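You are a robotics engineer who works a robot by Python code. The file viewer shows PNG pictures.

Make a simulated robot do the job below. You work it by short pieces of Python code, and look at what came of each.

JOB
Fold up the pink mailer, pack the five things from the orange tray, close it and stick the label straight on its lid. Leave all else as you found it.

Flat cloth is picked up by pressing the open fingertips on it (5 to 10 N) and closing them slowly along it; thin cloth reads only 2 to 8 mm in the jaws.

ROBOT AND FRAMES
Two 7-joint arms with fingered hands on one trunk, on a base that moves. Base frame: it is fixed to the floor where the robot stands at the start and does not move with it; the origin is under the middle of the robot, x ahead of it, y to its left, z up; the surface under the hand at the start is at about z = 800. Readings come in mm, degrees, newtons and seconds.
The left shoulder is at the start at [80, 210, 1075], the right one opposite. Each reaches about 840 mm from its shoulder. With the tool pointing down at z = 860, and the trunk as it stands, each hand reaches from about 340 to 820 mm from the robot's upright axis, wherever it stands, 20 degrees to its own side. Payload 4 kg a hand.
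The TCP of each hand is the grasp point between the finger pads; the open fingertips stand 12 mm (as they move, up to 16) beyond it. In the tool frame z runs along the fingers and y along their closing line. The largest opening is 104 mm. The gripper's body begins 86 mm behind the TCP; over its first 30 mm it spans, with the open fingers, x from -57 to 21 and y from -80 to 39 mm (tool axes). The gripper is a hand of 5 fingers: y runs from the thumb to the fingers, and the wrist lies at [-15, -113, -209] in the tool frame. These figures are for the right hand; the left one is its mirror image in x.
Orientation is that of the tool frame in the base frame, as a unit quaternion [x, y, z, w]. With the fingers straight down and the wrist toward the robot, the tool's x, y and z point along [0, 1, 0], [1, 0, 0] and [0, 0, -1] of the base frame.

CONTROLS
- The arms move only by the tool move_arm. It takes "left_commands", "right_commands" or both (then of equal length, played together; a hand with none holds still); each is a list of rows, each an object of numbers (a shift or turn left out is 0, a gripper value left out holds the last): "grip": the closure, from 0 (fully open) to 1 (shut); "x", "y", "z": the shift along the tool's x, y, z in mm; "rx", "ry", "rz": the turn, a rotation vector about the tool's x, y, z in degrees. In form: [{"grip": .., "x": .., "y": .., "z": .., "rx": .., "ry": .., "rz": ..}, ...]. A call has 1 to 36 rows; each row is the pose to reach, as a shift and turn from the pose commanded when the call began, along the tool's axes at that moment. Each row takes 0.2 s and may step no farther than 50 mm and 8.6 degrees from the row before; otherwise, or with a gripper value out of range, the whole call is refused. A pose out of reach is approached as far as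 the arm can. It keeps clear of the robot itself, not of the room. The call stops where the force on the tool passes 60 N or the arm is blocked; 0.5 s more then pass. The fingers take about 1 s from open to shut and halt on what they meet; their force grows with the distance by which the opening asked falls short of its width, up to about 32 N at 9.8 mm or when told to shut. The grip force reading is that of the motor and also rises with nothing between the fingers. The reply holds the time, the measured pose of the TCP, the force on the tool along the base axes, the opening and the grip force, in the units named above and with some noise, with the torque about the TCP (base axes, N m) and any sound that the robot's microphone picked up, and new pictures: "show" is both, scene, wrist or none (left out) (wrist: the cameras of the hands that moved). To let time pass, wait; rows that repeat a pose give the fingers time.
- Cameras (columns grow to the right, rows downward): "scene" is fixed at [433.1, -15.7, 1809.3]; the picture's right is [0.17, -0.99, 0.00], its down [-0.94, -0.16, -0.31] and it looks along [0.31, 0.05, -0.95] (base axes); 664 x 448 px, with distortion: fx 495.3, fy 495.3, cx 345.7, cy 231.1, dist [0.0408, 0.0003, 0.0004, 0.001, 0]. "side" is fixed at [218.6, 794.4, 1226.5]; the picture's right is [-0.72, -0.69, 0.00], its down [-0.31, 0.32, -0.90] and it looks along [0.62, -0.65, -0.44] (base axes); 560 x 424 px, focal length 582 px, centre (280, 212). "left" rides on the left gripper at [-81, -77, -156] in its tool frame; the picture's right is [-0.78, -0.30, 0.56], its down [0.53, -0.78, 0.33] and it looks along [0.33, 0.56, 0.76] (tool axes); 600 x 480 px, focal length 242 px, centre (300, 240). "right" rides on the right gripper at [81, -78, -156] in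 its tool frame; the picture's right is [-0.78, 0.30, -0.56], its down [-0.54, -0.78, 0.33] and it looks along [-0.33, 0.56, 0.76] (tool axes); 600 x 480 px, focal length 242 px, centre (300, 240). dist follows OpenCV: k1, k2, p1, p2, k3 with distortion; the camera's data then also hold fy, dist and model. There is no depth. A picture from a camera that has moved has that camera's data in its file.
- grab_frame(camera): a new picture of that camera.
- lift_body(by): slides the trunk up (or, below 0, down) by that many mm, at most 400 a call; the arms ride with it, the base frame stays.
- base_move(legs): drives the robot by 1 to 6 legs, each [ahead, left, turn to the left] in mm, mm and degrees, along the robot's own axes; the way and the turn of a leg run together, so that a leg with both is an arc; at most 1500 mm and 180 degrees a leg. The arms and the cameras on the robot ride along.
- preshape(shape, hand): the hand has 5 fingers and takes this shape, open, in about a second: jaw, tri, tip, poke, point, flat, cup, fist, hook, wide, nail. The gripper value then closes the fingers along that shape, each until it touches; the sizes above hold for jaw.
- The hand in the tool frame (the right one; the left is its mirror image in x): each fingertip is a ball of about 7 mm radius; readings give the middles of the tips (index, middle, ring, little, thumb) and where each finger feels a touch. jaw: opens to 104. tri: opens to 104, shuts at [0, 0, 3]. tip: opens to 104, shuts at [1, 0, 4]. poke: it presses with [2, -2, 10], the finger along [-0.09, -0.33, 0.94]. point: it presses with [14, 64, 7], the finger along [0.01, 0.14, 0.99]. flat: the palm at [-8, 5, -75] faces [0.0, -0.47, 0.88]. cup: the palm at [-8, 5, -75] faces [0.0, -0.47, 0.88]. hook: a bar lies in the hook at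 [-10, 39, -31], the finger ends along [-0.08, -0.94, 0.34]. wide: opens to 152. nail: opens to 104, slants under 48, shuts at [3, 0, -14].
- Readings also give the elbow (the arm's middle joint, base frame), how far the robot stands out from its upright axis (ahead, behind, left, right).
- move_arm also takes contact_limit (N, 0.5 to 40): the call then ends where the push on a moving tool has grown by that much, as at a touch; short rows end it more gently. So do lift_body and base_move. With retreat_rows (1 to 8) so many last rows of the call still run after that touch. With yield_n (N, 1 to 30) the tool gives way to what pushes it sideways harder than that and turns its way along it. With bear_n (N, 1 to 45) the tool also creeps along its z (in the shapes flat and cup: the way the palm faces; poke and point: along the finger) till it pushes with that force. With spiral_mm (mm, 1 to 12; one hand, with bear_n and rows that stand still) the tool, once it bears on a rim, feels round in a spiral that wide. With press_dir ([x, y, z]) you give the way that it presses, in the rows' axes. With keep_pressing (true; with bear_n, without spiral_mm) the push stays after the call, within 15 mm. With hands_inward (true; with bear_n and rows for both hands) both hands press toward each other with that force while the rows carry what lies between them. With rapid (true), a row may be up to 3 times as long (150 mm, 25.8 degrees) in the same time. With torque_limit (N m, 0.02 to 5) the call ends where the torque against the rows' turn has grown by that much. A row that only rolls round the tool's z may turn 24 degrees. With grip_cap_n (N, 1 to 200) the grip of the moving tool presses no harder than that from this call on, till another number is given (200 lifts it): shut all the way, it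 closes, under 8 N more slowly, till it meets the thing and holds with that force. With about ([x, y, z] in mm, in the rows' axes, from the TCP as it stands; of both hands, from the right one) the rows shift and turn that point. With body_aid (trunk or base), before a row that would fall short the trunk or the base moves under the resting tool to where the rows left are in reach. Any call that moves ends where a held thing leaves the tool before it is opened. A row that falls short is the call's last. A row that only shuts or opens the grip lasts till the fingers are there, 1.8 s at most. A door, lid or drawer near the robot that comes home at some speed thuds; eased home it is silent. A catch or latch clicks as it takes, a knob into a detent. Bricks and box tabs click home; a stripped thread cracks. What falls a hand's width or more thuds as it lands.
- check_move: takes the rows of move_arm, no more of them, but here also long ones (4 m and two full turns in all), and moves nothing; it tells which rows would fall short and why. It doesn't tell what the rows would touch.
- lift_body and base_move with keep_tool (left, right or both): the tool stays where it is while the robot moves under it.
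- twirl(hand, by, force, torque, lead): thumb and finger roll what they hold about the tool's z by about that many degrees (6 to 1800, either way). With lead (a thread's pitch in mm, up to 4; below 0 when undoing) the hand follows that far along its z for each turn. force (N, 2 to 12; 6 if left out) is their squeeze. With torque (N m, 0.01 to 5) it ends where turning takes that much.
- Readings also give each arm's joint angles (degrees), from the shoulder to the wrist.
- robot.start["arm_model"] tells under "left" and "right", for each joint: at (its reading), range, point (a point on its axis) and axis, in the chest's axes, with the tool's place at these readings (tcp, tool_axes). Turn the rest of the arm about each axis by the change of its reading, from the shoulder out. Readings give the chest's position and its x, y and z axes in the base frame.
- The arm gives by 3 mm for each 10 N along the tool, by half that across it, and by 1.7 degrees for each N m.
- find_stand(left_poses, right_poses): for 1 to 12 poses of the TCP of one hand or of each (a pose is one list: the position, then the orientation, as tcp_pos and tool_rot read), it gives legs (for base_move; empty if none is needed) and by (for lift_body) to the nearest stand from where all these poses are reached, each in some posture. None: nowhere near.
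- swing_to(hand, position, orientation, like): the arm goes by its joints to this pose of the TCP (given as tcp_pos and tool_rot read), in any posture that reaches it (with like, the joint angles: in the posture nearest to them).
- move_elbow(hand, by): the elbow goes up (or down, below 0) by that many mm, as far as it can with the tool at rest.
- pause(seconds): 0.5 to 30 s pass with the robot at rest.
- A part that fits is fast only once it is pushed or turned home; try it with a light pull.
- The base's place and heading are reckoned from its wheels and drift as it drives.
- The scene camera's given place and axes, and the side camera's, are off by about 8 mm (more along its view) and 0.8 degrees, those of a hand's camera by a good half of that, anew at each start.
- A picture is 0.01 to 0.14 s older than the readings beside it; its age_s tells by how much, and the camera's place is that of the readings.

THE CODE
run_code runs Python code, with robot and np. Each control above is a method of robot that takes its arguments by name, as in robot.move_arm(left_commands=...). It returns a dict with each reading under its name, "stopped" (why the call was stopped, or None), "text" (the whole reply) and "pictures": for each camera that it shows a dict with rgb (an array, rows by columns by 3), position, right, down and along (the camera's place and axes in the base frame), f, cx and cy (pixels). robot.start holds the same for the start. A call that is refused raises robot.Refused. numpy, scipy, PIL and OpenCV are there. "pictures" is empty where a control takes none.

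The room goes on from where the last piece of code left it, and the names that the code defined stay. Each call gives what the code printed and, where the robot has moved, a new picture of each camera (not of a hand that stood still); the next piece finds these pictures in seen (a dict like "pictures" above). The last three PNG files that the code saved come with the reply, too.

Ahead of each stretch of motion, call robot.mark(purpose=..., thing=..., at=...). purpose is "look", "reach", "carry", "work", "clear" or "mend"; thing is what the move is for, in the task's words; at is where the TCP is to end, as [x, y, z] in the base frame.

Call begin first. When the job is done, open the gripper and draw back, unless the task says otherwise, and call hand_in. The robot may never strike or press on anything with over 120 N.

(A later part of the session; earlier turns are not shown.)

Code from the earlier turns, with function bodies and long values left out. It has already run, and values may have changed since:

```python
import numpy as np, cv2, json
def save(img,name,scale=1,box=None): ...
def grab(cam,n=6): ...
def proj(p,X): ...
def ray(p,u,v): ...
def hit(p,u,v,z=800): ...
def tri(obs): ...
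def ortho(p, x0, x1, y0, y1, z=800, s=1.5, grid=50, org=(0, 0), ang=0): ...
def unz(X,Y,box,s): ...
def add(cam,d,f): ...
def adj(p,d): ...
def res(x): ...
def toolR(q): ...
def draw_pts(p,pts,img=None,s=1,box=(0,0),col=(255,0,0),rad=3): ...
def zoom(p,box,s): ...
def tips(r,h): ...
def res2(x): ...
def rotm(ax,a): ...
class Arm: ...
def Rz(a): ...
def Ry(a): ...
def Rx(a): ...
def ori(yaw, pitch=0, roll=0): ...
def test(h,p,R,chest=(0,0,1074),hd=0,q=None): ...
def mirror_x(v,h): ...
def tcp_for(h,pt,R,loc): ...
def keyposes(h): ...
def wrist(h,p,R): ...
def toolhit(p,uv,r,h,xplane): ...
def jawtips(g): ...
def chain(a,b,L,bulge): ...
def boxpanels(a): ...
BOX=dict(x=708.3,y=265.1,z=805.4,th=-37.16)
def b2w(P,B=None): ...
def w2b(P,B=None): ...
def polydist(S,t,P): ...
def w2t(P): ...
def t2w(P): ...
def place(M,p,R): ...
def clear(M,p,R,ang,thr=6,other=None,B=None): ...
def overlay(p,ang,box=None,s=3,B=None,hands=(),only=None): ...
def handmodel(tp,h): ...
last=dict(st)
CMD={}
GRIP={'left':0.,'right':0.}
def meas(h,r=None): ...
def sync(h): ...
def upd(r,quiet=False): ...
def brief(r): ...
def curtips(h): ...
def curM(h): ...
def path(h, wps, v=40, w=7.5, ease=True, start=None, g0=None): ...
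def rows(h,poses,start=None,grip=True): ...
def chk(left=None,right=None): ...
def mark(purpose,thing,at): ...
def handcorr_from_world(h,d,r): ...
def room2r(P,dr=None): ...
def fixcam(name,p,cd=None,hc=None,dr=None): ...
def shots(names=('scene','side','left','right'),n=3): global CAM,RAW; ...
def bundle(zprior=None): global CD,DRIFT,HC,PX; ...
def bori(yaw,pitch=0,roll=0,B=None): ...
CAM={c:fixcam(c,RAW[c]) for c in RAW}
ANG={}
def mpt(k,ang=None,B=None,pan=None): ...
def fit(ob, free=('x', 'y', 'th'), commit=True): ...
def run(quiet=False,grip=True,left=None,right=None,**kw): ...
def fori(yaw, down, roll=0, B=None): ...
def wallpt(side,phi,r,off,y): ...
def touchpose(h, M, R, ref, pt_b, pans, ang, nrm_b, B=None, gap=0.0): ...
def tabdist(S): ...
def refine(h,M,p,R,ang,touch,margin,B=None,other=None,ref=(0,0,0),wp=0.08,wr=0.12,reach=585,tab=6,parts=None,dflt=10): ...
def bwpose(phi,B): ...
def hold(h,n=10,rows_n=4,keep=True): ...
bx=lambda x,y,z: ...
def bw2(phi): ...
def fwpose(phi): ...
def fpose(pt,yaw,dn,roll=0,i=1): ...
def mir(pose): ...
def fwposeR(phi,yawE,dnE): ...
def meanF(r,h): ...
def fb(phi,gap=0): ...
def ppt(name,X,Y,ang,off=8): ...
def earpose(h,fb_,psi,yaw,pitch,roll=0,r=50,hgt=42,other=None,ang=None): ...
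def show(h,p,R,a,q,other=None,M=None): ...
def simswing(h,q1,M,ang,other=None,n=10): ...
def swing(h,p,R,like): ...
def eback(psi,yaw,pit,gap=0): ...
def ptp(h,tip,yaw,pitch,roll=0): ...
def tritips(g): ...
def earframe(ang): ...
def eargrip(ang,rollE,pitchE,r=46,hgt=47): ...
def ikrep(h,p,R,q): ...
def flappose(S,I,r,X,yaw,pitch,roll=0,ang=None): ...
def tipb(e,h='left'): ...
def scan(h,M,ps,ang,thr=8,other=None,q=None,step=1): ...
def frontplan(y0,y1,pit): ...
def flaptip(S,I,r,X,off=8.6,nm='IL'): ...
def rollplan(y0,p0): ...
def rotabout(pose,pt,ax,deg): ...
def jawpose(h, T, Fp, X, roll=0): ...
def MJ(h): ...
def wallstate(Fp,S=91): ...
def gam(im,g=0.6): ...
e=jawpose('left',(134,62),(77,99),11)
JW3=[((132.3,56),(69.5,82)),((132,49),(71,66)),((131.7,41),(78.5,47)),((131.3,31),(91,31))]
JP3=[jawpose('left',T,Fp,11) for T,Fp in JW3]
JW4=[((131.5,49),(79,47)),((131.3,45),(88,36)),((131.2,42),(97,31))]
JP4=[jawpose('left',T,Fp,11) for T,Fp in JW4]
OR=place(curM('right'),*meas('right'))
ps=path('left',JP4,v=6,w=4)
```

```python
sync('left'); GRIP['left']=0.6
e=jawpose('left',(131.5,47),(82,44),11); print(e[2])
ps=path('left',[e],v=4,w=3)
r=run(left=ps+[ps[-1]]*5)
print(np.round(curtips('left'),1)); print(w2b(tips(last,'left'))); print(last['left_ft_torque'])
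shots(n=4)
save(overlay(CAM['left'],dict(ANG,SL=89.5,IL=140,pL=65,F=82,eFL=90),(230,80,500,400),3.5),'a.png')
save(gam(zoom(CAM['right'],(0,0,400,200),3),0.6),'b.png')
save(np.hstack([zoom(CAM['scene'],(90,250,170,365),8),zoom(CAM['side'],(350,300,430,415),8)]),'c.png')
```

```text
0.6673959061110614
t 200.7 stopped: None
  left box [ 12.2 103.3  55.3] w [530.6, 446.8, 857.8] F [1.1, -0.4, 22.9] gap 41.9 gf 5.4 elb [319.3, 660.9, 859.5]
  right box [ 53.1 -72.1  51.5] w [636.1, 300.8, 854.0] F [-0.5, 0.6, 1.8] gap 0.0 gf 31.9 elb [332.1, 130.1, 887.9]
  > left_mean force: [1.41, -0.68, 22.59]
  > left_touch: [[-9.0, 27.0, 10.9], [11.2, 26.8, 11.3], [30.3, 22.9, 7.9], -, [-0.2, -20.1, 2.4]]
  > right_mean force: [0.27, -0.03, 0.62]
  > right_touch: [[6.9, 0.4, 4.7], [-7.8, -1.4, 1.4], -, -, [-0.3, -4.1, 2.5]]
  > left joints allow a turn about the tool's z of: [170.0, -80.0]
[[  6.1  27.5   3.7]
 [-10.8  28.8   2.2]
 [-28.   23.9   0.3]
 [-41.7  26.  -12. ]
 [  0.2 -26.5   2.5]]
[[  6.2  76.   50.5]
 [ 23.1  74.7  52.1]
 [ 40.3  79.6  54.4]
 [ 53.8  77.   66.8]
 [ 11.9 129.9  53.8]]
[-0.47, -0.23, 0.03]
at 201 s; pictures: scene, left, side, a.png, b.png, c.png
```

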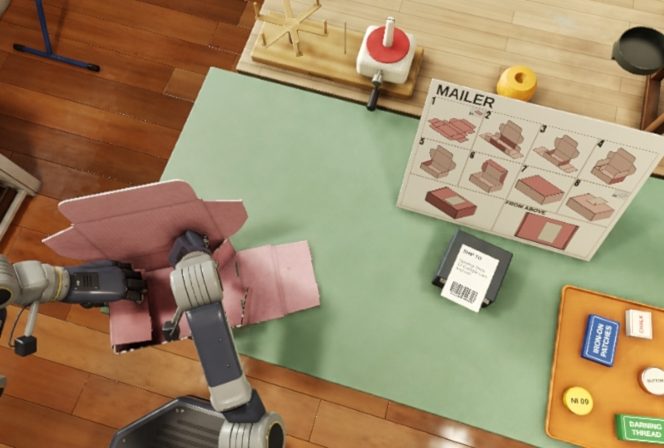

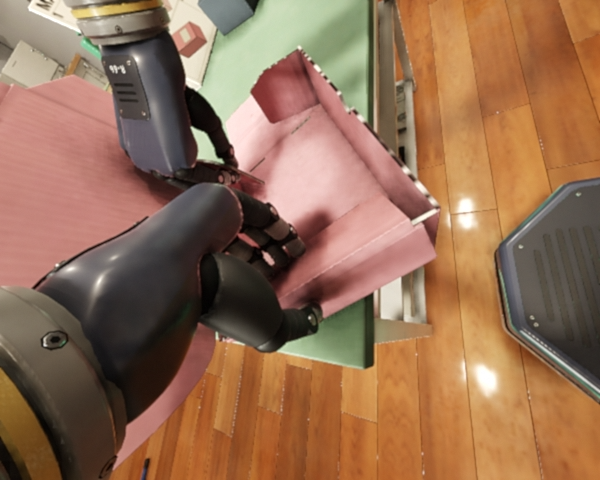

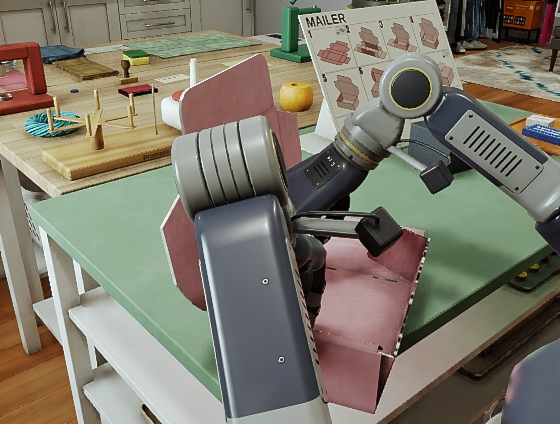

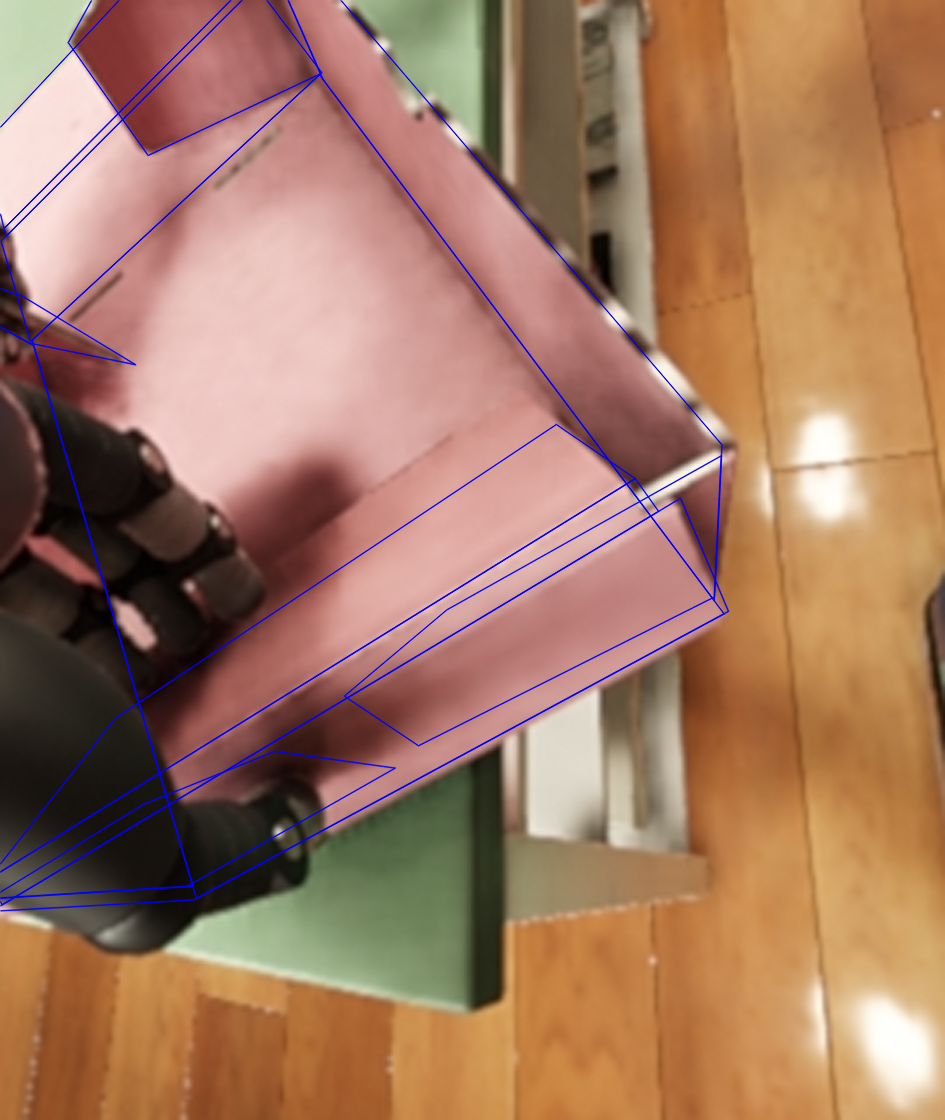

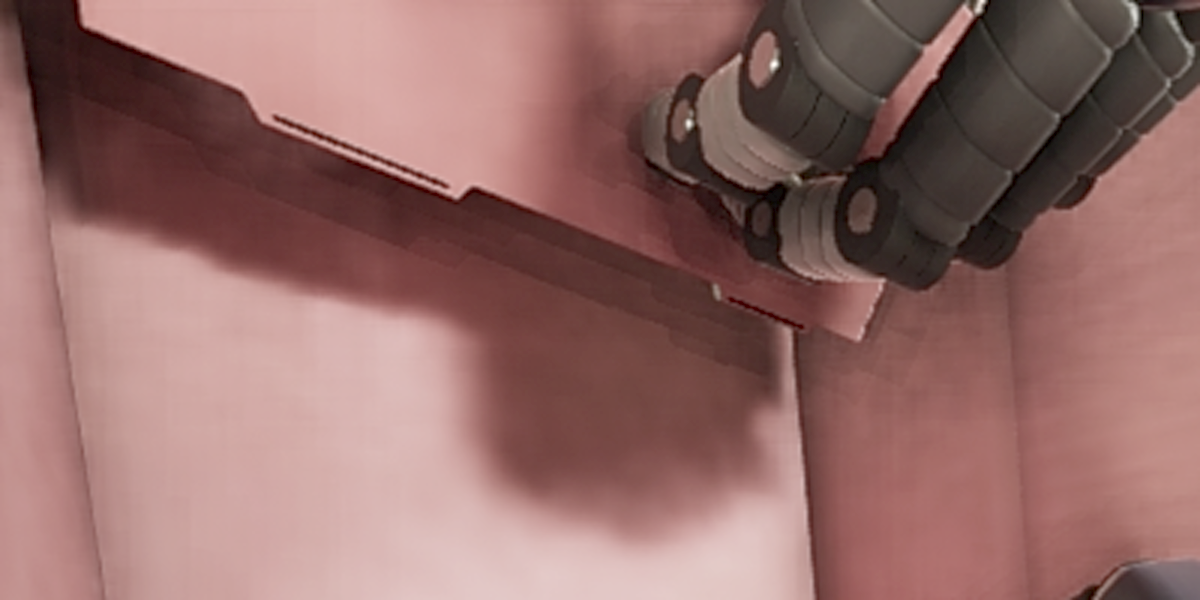

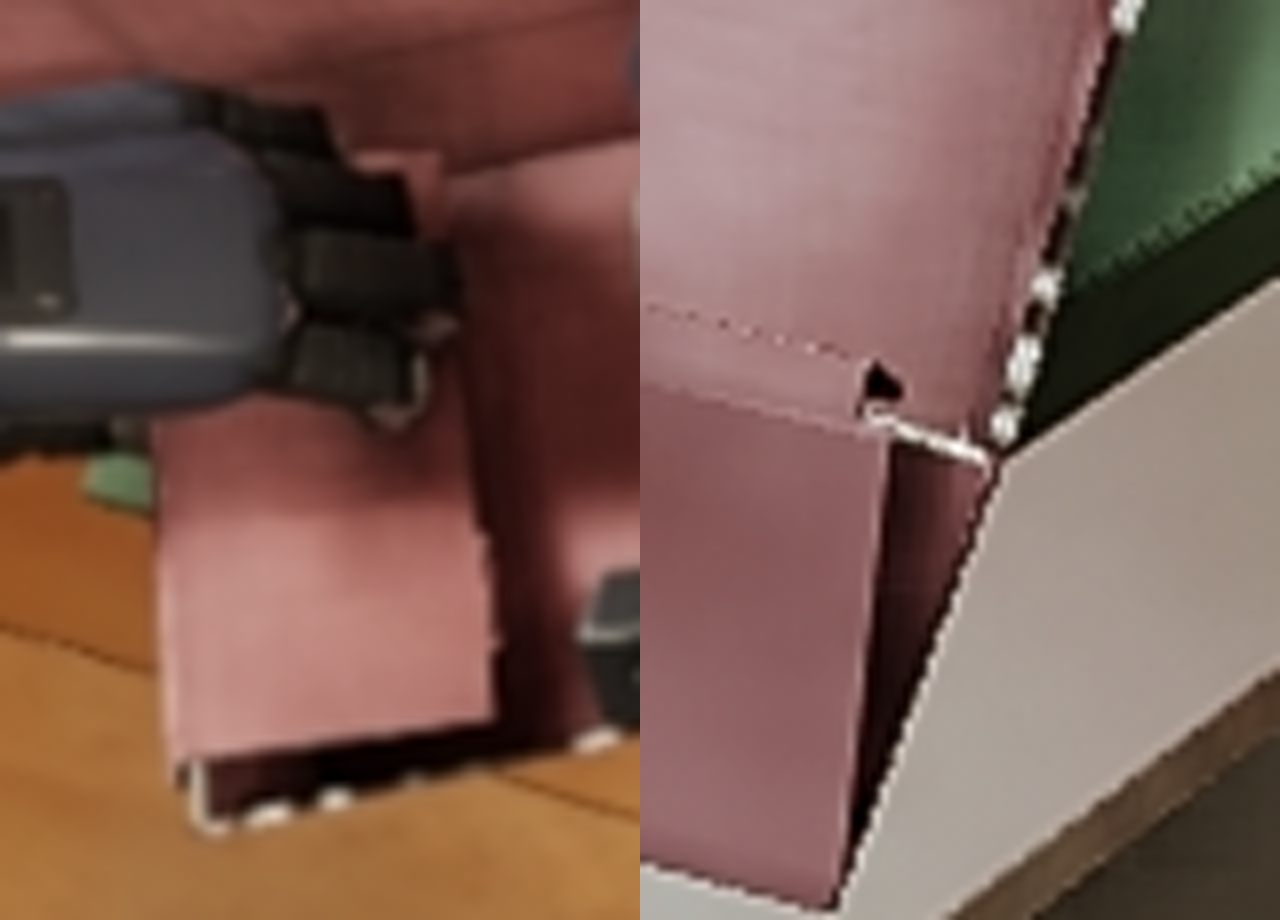

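```python
shots(n=8)
def sharp(im,s=1.2,a=1.2):
    b=cv2.GaussianBlur(im.astype(np.float32),(0,0),s); return np.clip(im+a*(im-b),0,255).astype(np.uint8)
P=dict(CAM['left']); P['rgb']=sharp(P['rgb'])
save(zoom(P,(385,185,455,255),15),'a.png')
save(zoom(CAM['side'],(355,335,410,375),20),'b.png')
fit([('right',(0,0,400,200),3,{'iLF':(80,27),'iLB':(862,338)}),('left',(230,80,500,400),3.5,{'iLF':(518,396),'fL':(733,441),'fR':(247,-112)})],free=('IL','F'),commit=False)
save(overlay(CAM['right'],dict(ANG,SL=90,IL=128,pL=40,F=81,eFL=90,B=85),(0,0,600,480),2),'c.png')
```

```text
{'IL': 132.5, 'F': 80.7} res {'ri:iLF': (-7.8, 2.2), 'ri:iLB': (-7.0, 2.8), 'le:iLF': (4.6, -0.7), 'le:fR': (-2.8, -5.1)}
at 201 s; pictures: a.png, b.png, c.png
```

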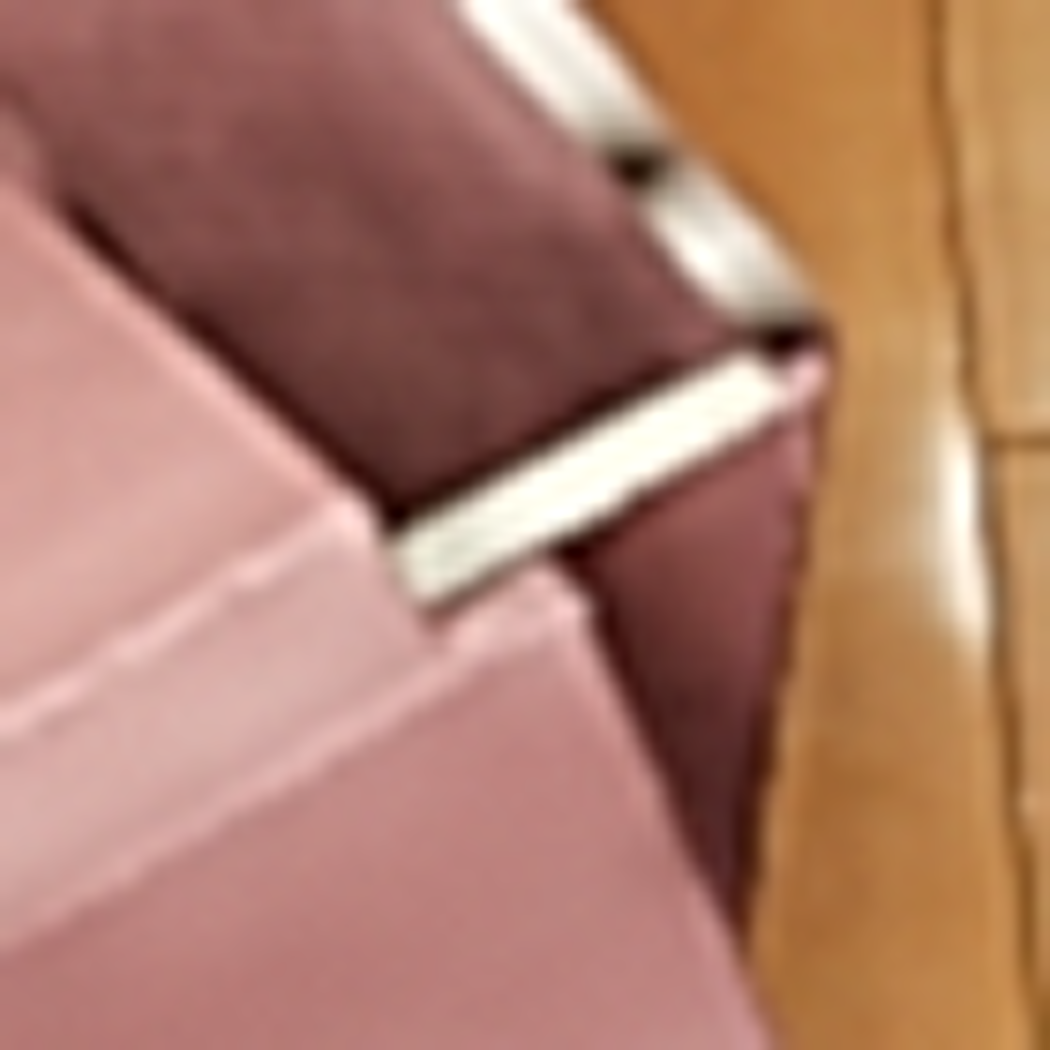

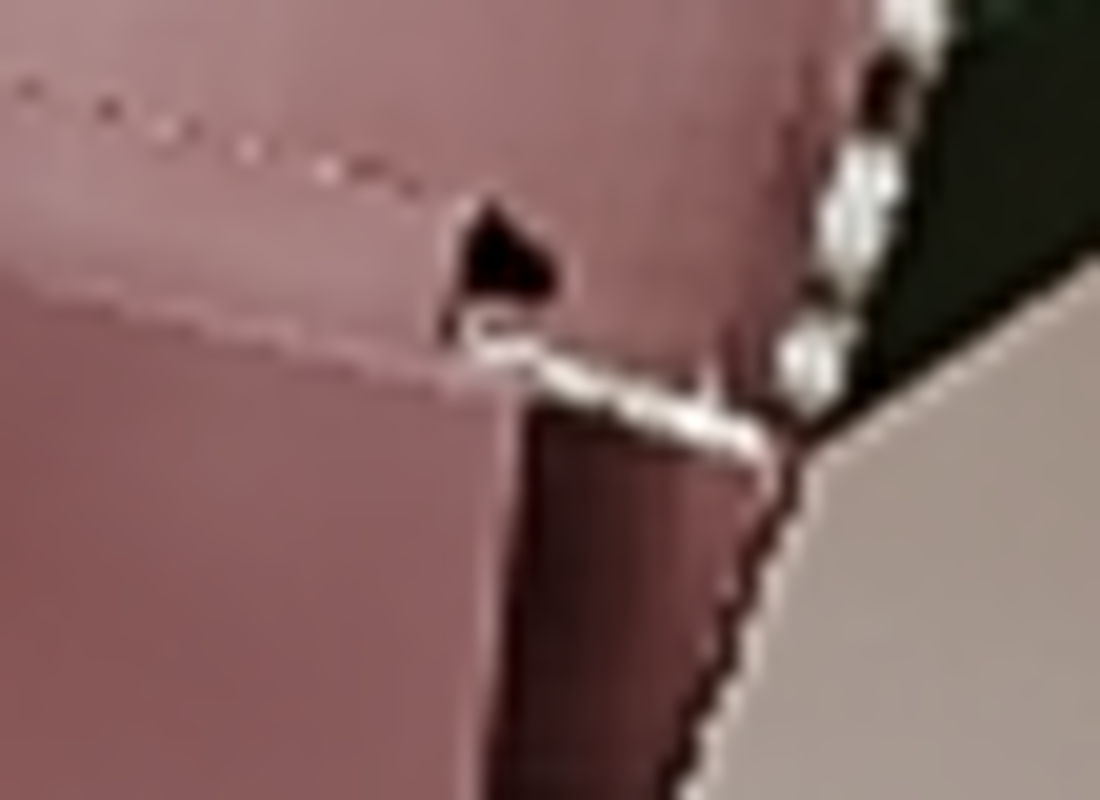

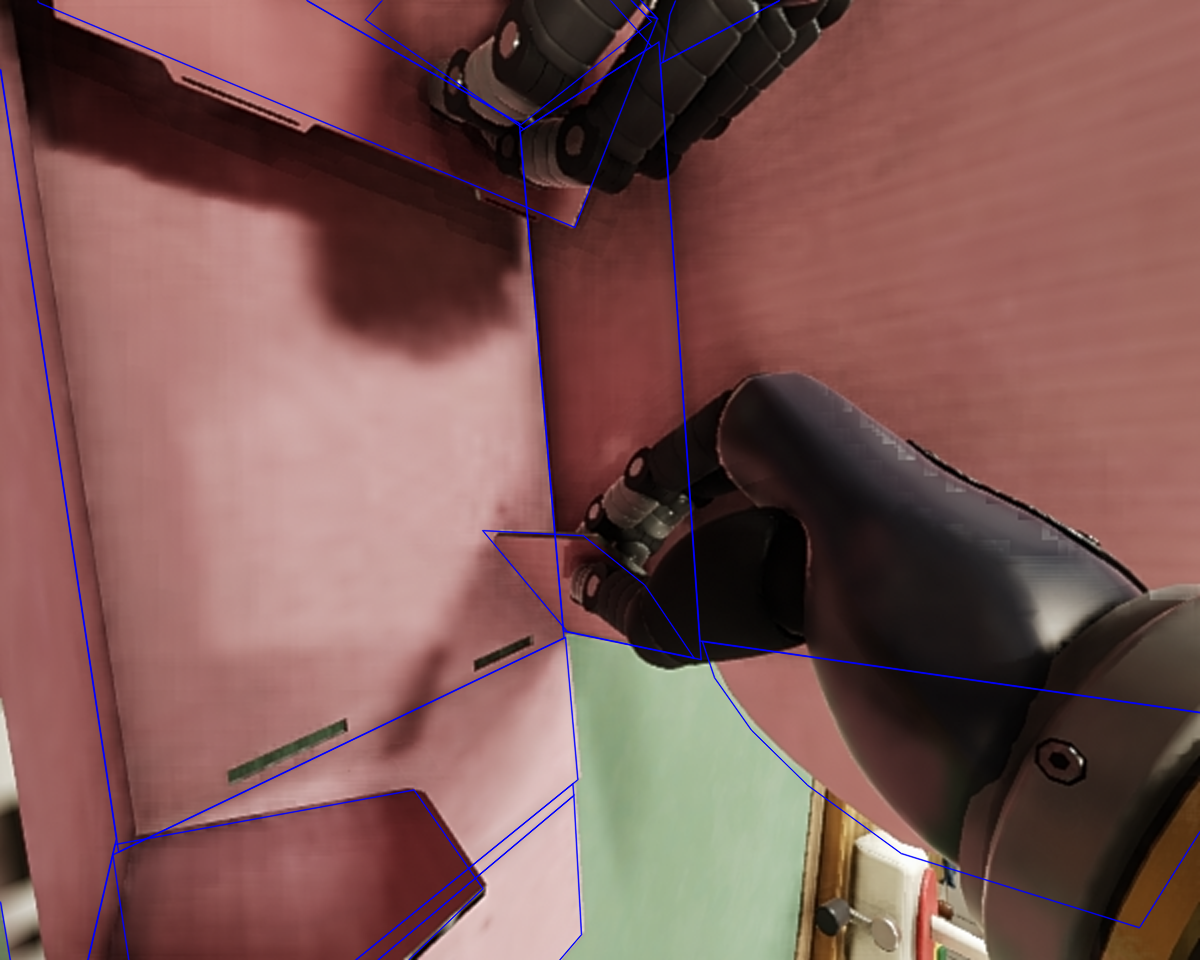

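```python
ANG.update(SL=90,IL=122,pL=40,F=81,eFL=90,B=85)
pL,RL=CMD['left']
sync('right'); p,R=CMD['right']
up=np.array([0,0,1.])
MT=lambda g:handmodel(tritips(g),'right')
w1=(p,R,0.7)
w2=(p+up*30+Rz(BOX['th'])@[-8,-8,0],R,0.55)
w3=(b2w([-5,-98,112]),bori(22,10,3),0.25)
w4=(b2w([-42,-112,104]),bori(-15,14,0),0.0)
ps=path('right',[w1,w2,w3,w4],v=25)
OL=place(curM('left'),*meas('left'))
scan('right',MT,ps,dict(ANG,B=80,lid=-2,eBR=80),6,OL,None,2); chk(right=ps); print(len(ps)); print(np.round(Rz(BOX['th']).T@R,2))
```

```text
0 [53, -72, 52] [14, 46, -43, 87, 39, -85, -45]  B-mf2:5 lid-lf1:-1
1 [52, -73, 54] [20, 51, -53, 87, 45, -81, -40]  B-mf2:-0 lid-lf1:-0
2 [46, -79, 77] [25, 59, -62, 89, 54, -79, -35]  
4 [28, -86, 92] [35, 65, -69, 92, 66, -71, -23]  
6 [8, -93, 104] [43, 65, -70, 96, 72, -67, -14]  
8 [-9, -100, 111] [50, 62, -72, 102, 69, -65, -2]  
10 [-24, -105, 108] [54, 60, -76, 112, 51, -66, 19]  
12 [-38, -111, 105] [54, 58, -81, 119, 33, -73, 40]  
check: every row is in reach
right fingertips at the last pose, as now bent (base frame): [[568.0, 234.0, 904.0], [568.0, 218.0, 905.0], [547.0, 199.0, 968.0], [546.0, 186.0, 973.0], [556.0, 226.0, 902.0]]
14
[[-0.7  0.7  0.2]
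 [ 0.6  0.7 -0.3]
 [-0.3 -0.1 -0.9]]
at 201 s; pictures: scene, side
```

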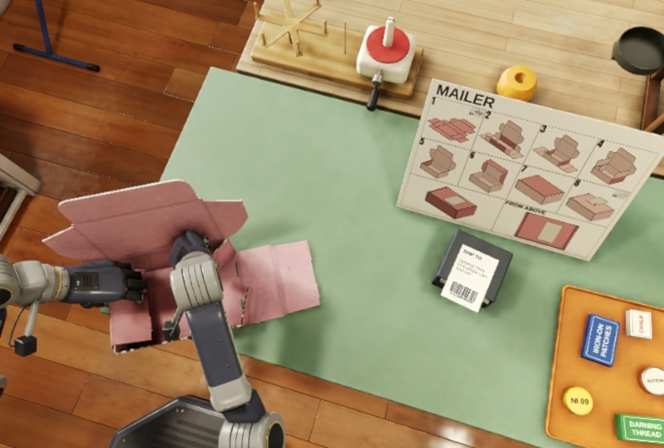

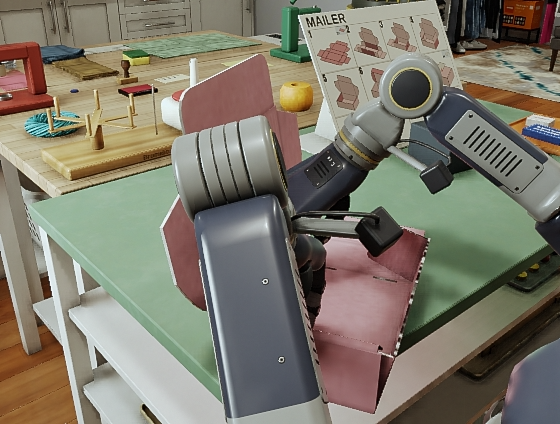

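```python
w1=(p-R[:,1]*10,R,0.72)
w2=(p+up*32-R[:,1]*16,R,0.55)
ps=path('right',[w1,w2,w3,w4],v=25)
mark('mend','pink mailer: hold front and back walls upright together',w4[0])
r=run(right=ps)
shots(n=4)
A2=dict(ANG,B=80,lid=-2,eBR=76)
save(overlay(CAM['side'],A2,(130,40,470,424),3),'a.png')
save(overlay(CAM['scene'],A2,(20,170,330,370),4),'b.png')
save(overlay(CAM['right'],A2,None,2),'c.png')
```

```text
t 204.0 stopped: None
  left box [ 12.1 103.2  55. ] w [530.6, 446.7, 857.5] F [0.4, -0.8, 21.7] gap 41.9 gf 4.8 elb [319.3, 660.9, 859.5]
  right box [ -42.2 -113.4  104.1] w [564.2, 225.9, 906.6] F [0.0, 0.3, 0.7] gap 101.9 gf 0.0 elb [234.5, 154.9, 839.7]
  > left_touch: [[-9.9, 26.7, 10.7], [11.8, 27.2, 10.9], [30.9, 23.8, 7.7], -, [0.4, -20.4, 1.3]]
  > right joints allow a turn about the tool's z of: [210.0, -220.0]
at 204 s; pictures: scene, right, side, a.png, b.png, c.png
```

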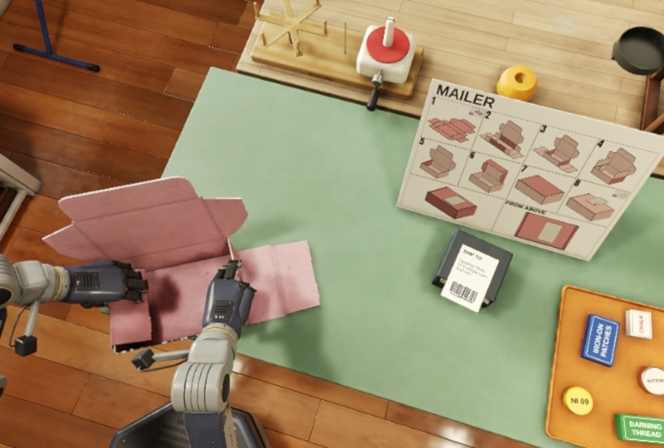

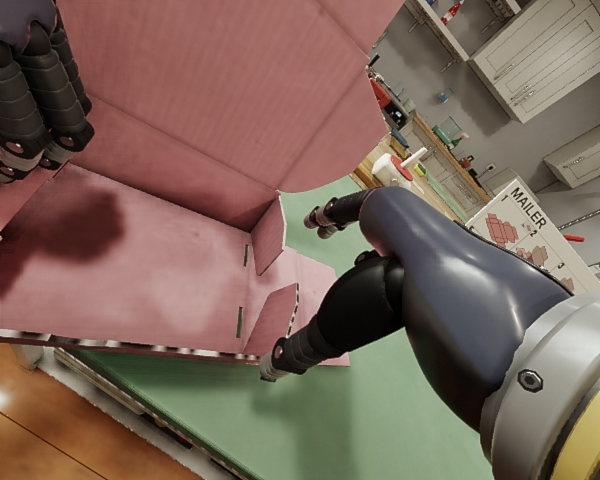

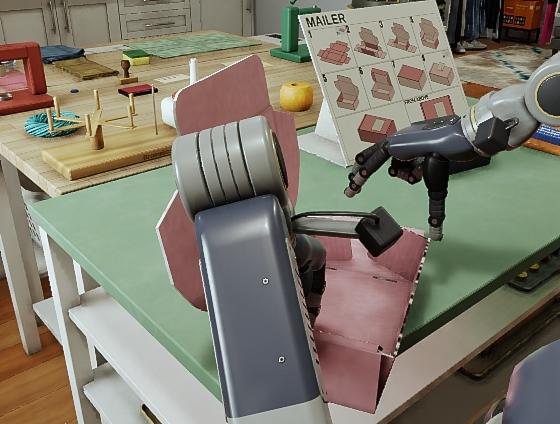

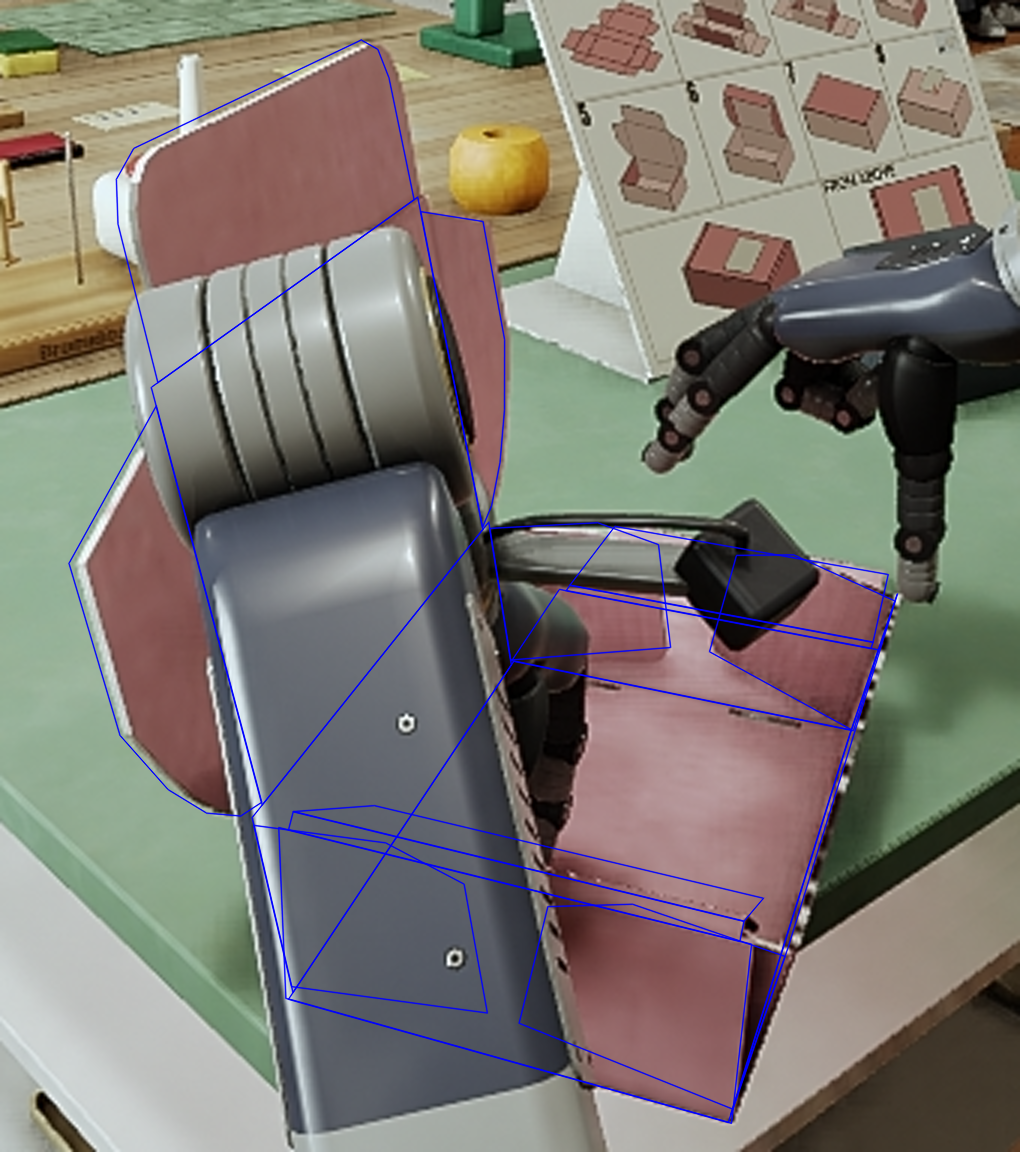

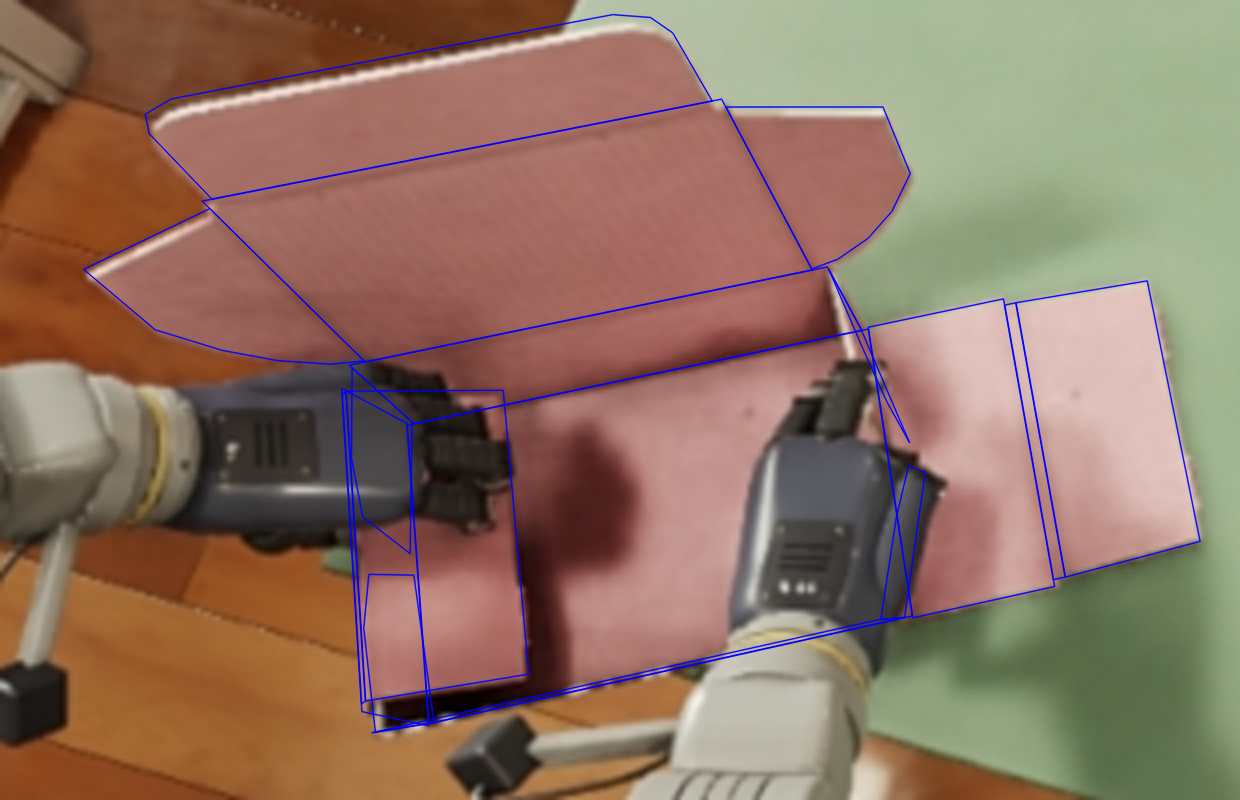

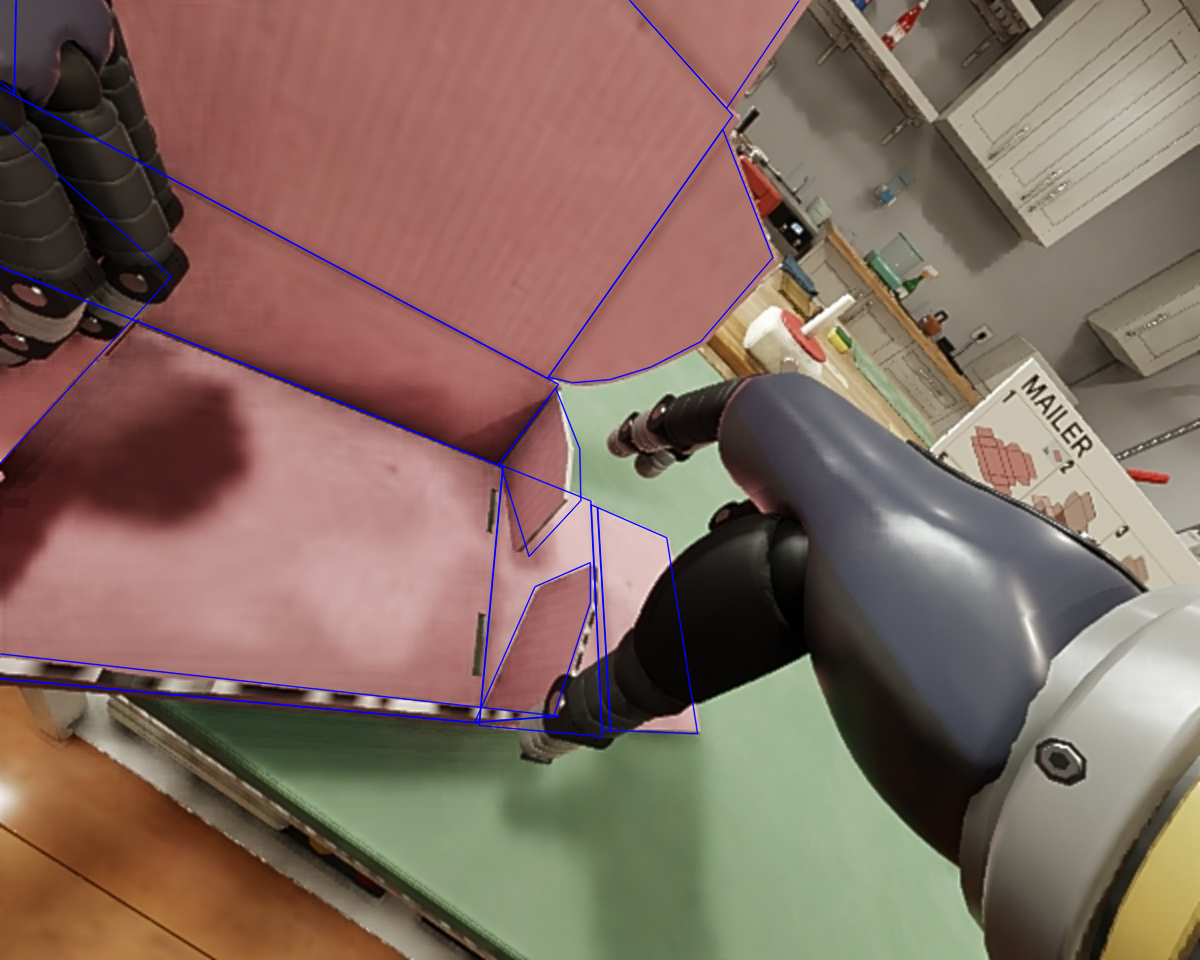

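```python
ANG.update(B=81,lid=-2,eBR=81)
fit([('right',(0,0,600,480),2,{'eRB':(568,498),'eRB2':(569,447),'eRB0':(522,550),'bR':(556,384),'sRB':(492,510),'sRF':(480,644),'eRF':(592,564),'eRF0':(536,587),'wR':(772,258),'lidR':(738,120)}),
     ('scene',(20,170,330,370),4,{'bR':(829,270),'wR':(886,113),'wL':(90,276),'iRB':(1149,282),'iRF':(1200,541),'fL':(386,733)})],free=('x','y','th','B','lid','eBR','eFR','F'))
print({k:np.round(w2b(mpt(k,ANG,BOX,boxpanels(ANG))),1).tolist() for k in ['eRB','eRB2','eRF','eRF2','fR']})
def spanpose(T,V):
    # right jaw: thumb tip middle at T, valley between index and middle toward V (box frame)
    T=np.array(T,float); V=np.array(V,float); v=V-T; d=np.linalg.norm(v)
    yaw=np.degrees(np.arctan2(v[1],v[0])+np.arcsin(2.5/d)); pitch=np.degrees(np.arcsin(v[2]/d)-np.arcsin(1.5/d))
    g=float(np.clip((119-d)/104,0,1)); R=bori(yaw,pitch,0); tp=jawtips(g)
    p=b2w(T)-R@tp[4]; return p,R,g
def rep(e): tp=w2b(e[0]+jawtips(e[2])@e[1].T); return np.round(tp[4],1).tolist(),np.round((tp[0]+tp[1])/2,1).tolist(),round(e[2],2)
SP=[spanpose((-102,-88,75),(8,-125,105)),spanpose((-101,-87,60),(10,-125,92)),spanpose((-86.5,-86,58),(24,-126,82)),spanpose((-86.5,-86,58),(24.5,-126.5,71)),spanpose((-86.5,-86,58),(18,-127,62.5))]
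for e in SP: print(rep(e),clear(MJ('right')(e[2]),e[0],e[1],dict(ANG,F=90),5,OL))
chk(right=path('right',SP,v=15))
```

```text
{'x': 558.9, 'y': 344.5, 'th': 23.1, 'B': 79.7, 'lid': -0.6, 'eBR': 83.8, 'eFR': 72.1, 'F': 81.4} res {'ri:eRB2': (1.8, -0.4), 'ri:eRB0': (-2.0, 2.1), 'ri:bR': (2.0, 0.6), 'ri:wR': (1.8, 1.0), 'sc:fL': (-2.2, 0.3)}
{'eRB': [15.5, -125.9, 66.9], 'eRB2': [42.8, -123.1, 75.4], 'eRF': [-16.6, -140.6, 64.5], 'eRF2': [-42.6, -132.8, 74.0], 'fR': [-89.1, -117.9, 72.6]}
([-102.0, -88.0, 75.0], [7.9, -125.0, 101.9], 0.0) 
([-101.0, -87.0, 60.0], [8.3, -124.6, 88.4], 0.0) 
([-86.5, -86.0, 58.0], [23.7, -125.9, 78.9], 0.0) F-th3:-3 eBR-ff3:4
([-86.5, -86.0, 58.0], [24.8, -126.6, 68.0], 0.0) F-th3:-5 eBR-ff3:-1
([-86.5, -86.0, 58.0], [18.1, -127.0, 59.5], 0.06) F-th3:-5 eBR-ff3:-1
check: every row is in reach
right fingertips at the last pose, as now bent (base frame): [[627.0, 245.0, 862.0], [629.0, 228.0, 861.0], [562.0, 208.0, 920.0], [561.0, 197.0, 926.0], [511.0, 230.0, 860.0]]
at 204 s; pictures: scene, side
```

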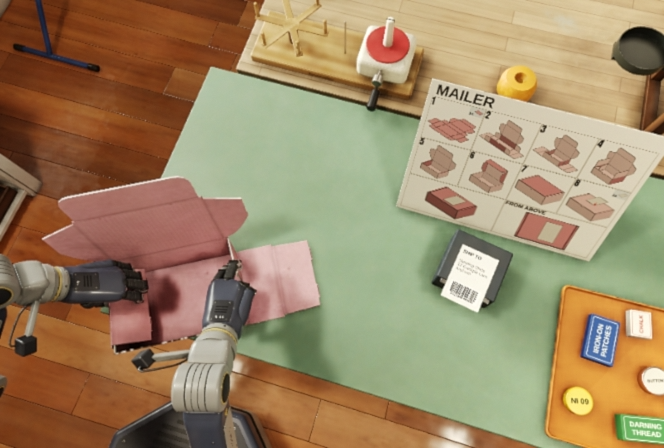

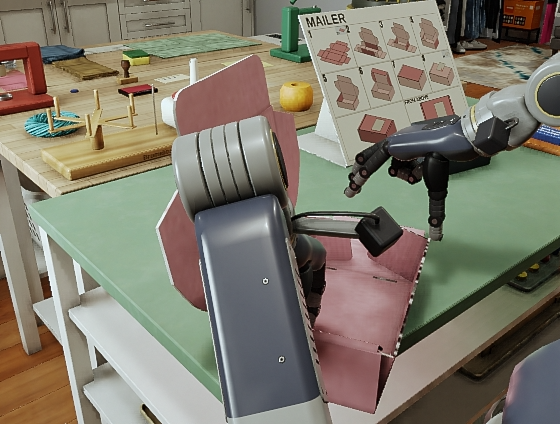

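```python
def spanpose(T,V):
    T=np.array(T,float); V=np.array(V,float); v=V-T; d=np.linalg.norm(v)
    yaw=np.degrees(np.arctan2(v[1],v[0])+np.arcsin(2.5/d)); pitch=np.degrees(np.arcsin(v[2]/d)+np.arcsin(1.5/d))
    g=float(np.clip((119-d)/104,0,1)); R=bori(yaw,pitch,0); tp=jawtips(g)
    return b2w(T)-R@tp[4],R,g
SP=[spanpose((-104,-88,80),(6,-125,108)),spanpose((-103,-84,66),(6,-124,94)),spanpose((-88.5,-82,66),(22.5,-125,84))]
for e in SP: print(rep(e),clear(MJ('right')(e[2]),e[0],e[1],dict(ANG,F=90),5,OL))
upd(robot.preshape(shape='jaw',hand='right'),True); GRIP['right']=0
pr1=path('right',SP[:2],v=14); pl1=path('left',[(pL+up*9,RL)],v=3)
r=run(right=pr1,left=pl1,grip=False)
if not r['bad']:
    mark('work','pink mailer: push the front wall upright',SP[2][0])
    r=run(right=path('right',SP[2:],v=4),grip=False,contact_limit=14)
print(w2b(tips(last,'right')))
shots(n=4)
A2=dict(ANG,F=90)
save(overlay(CAM['side'],A2,(280,130,470,424),4),'a.png')
save(overlay(CAM['left'],A2,(230,30,500,330),4),'b.png')
save(overlay(CAM['right'],A2,(180,130,420,400),4),'c.png')
```

```text
([-104.0, -88.0, 80.0], [5.7, -125.0, 107.9], 0.0) 
([-103.0, -84.0, 66.0], [5.6, -123.9, 93.9], 0.0) 
([-88.5, -82.0, 66.0], [21.2, -124.6, 83.8], 0.0) F-th3:0
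t 206.0 stopped: None
  left box [ 13.3 106.1  56.4] w [529.6, 447.3, 858.9] F [3.1, -0.4, 6.8] gap 41.6 gf 4.5 elb [323.7, 660.7, 858.8]
  right box [ -48.7 -105.4   82.1] w [555.4, 228.4, 884.6] F [0.7, 0.9, -0.4] gap 101.9 gf 0.2 elb [205.8, 163.2, 830.5]
  > left_touch: [[-7.8, 26.8, 10.8], [11.5, 28.1, 10.3], [30.7, 24.4, 8.4], -, [-0.2, -18.8, 2.2]]
  > left joints allow a turn about the tool's z of: [170.0, -80.0]
  > right joints allow a turn about the tool's z of: [210.0, -230.0]
t 207.7 stopped: None
  left box [ 13.3 107.5  55.7] w [529.1, 448.6, 858.2] F [1.1, 1.6, 6.3] gap 41.3 gf 5.3 elb [325.1, 663.2, 861.7]
  right box [ -35.5 -103.2   77.6] w [566.7, 235.6, 880.1] F [-1.8, -3.5, 1.1] gap 101.6 gf 0.0 elb [234.9, 158.4, 837.6]
  > left_touch: [[-8.8, 27.3, 10.8], [7.3, 27.7, 10.9], -, -, [0.3, -20.5, 2.2]]
  > right_touch: [-, -, -, -, [0.5, -53.0, -1.2]]
  > right joints allow a turn about the tool's z of: [200.0, -220.0]
[[  22.1 -117.2   83.5]
 [  16.7 -133.7   83.4]
 [  10.1 -149.4   86.4]
 [  -0.6 -162.3  106.1]
 [ -92.3  -85.    66.9]]
at 208 s; pictures: scene, right, side, a.png, b.png, c.png
```

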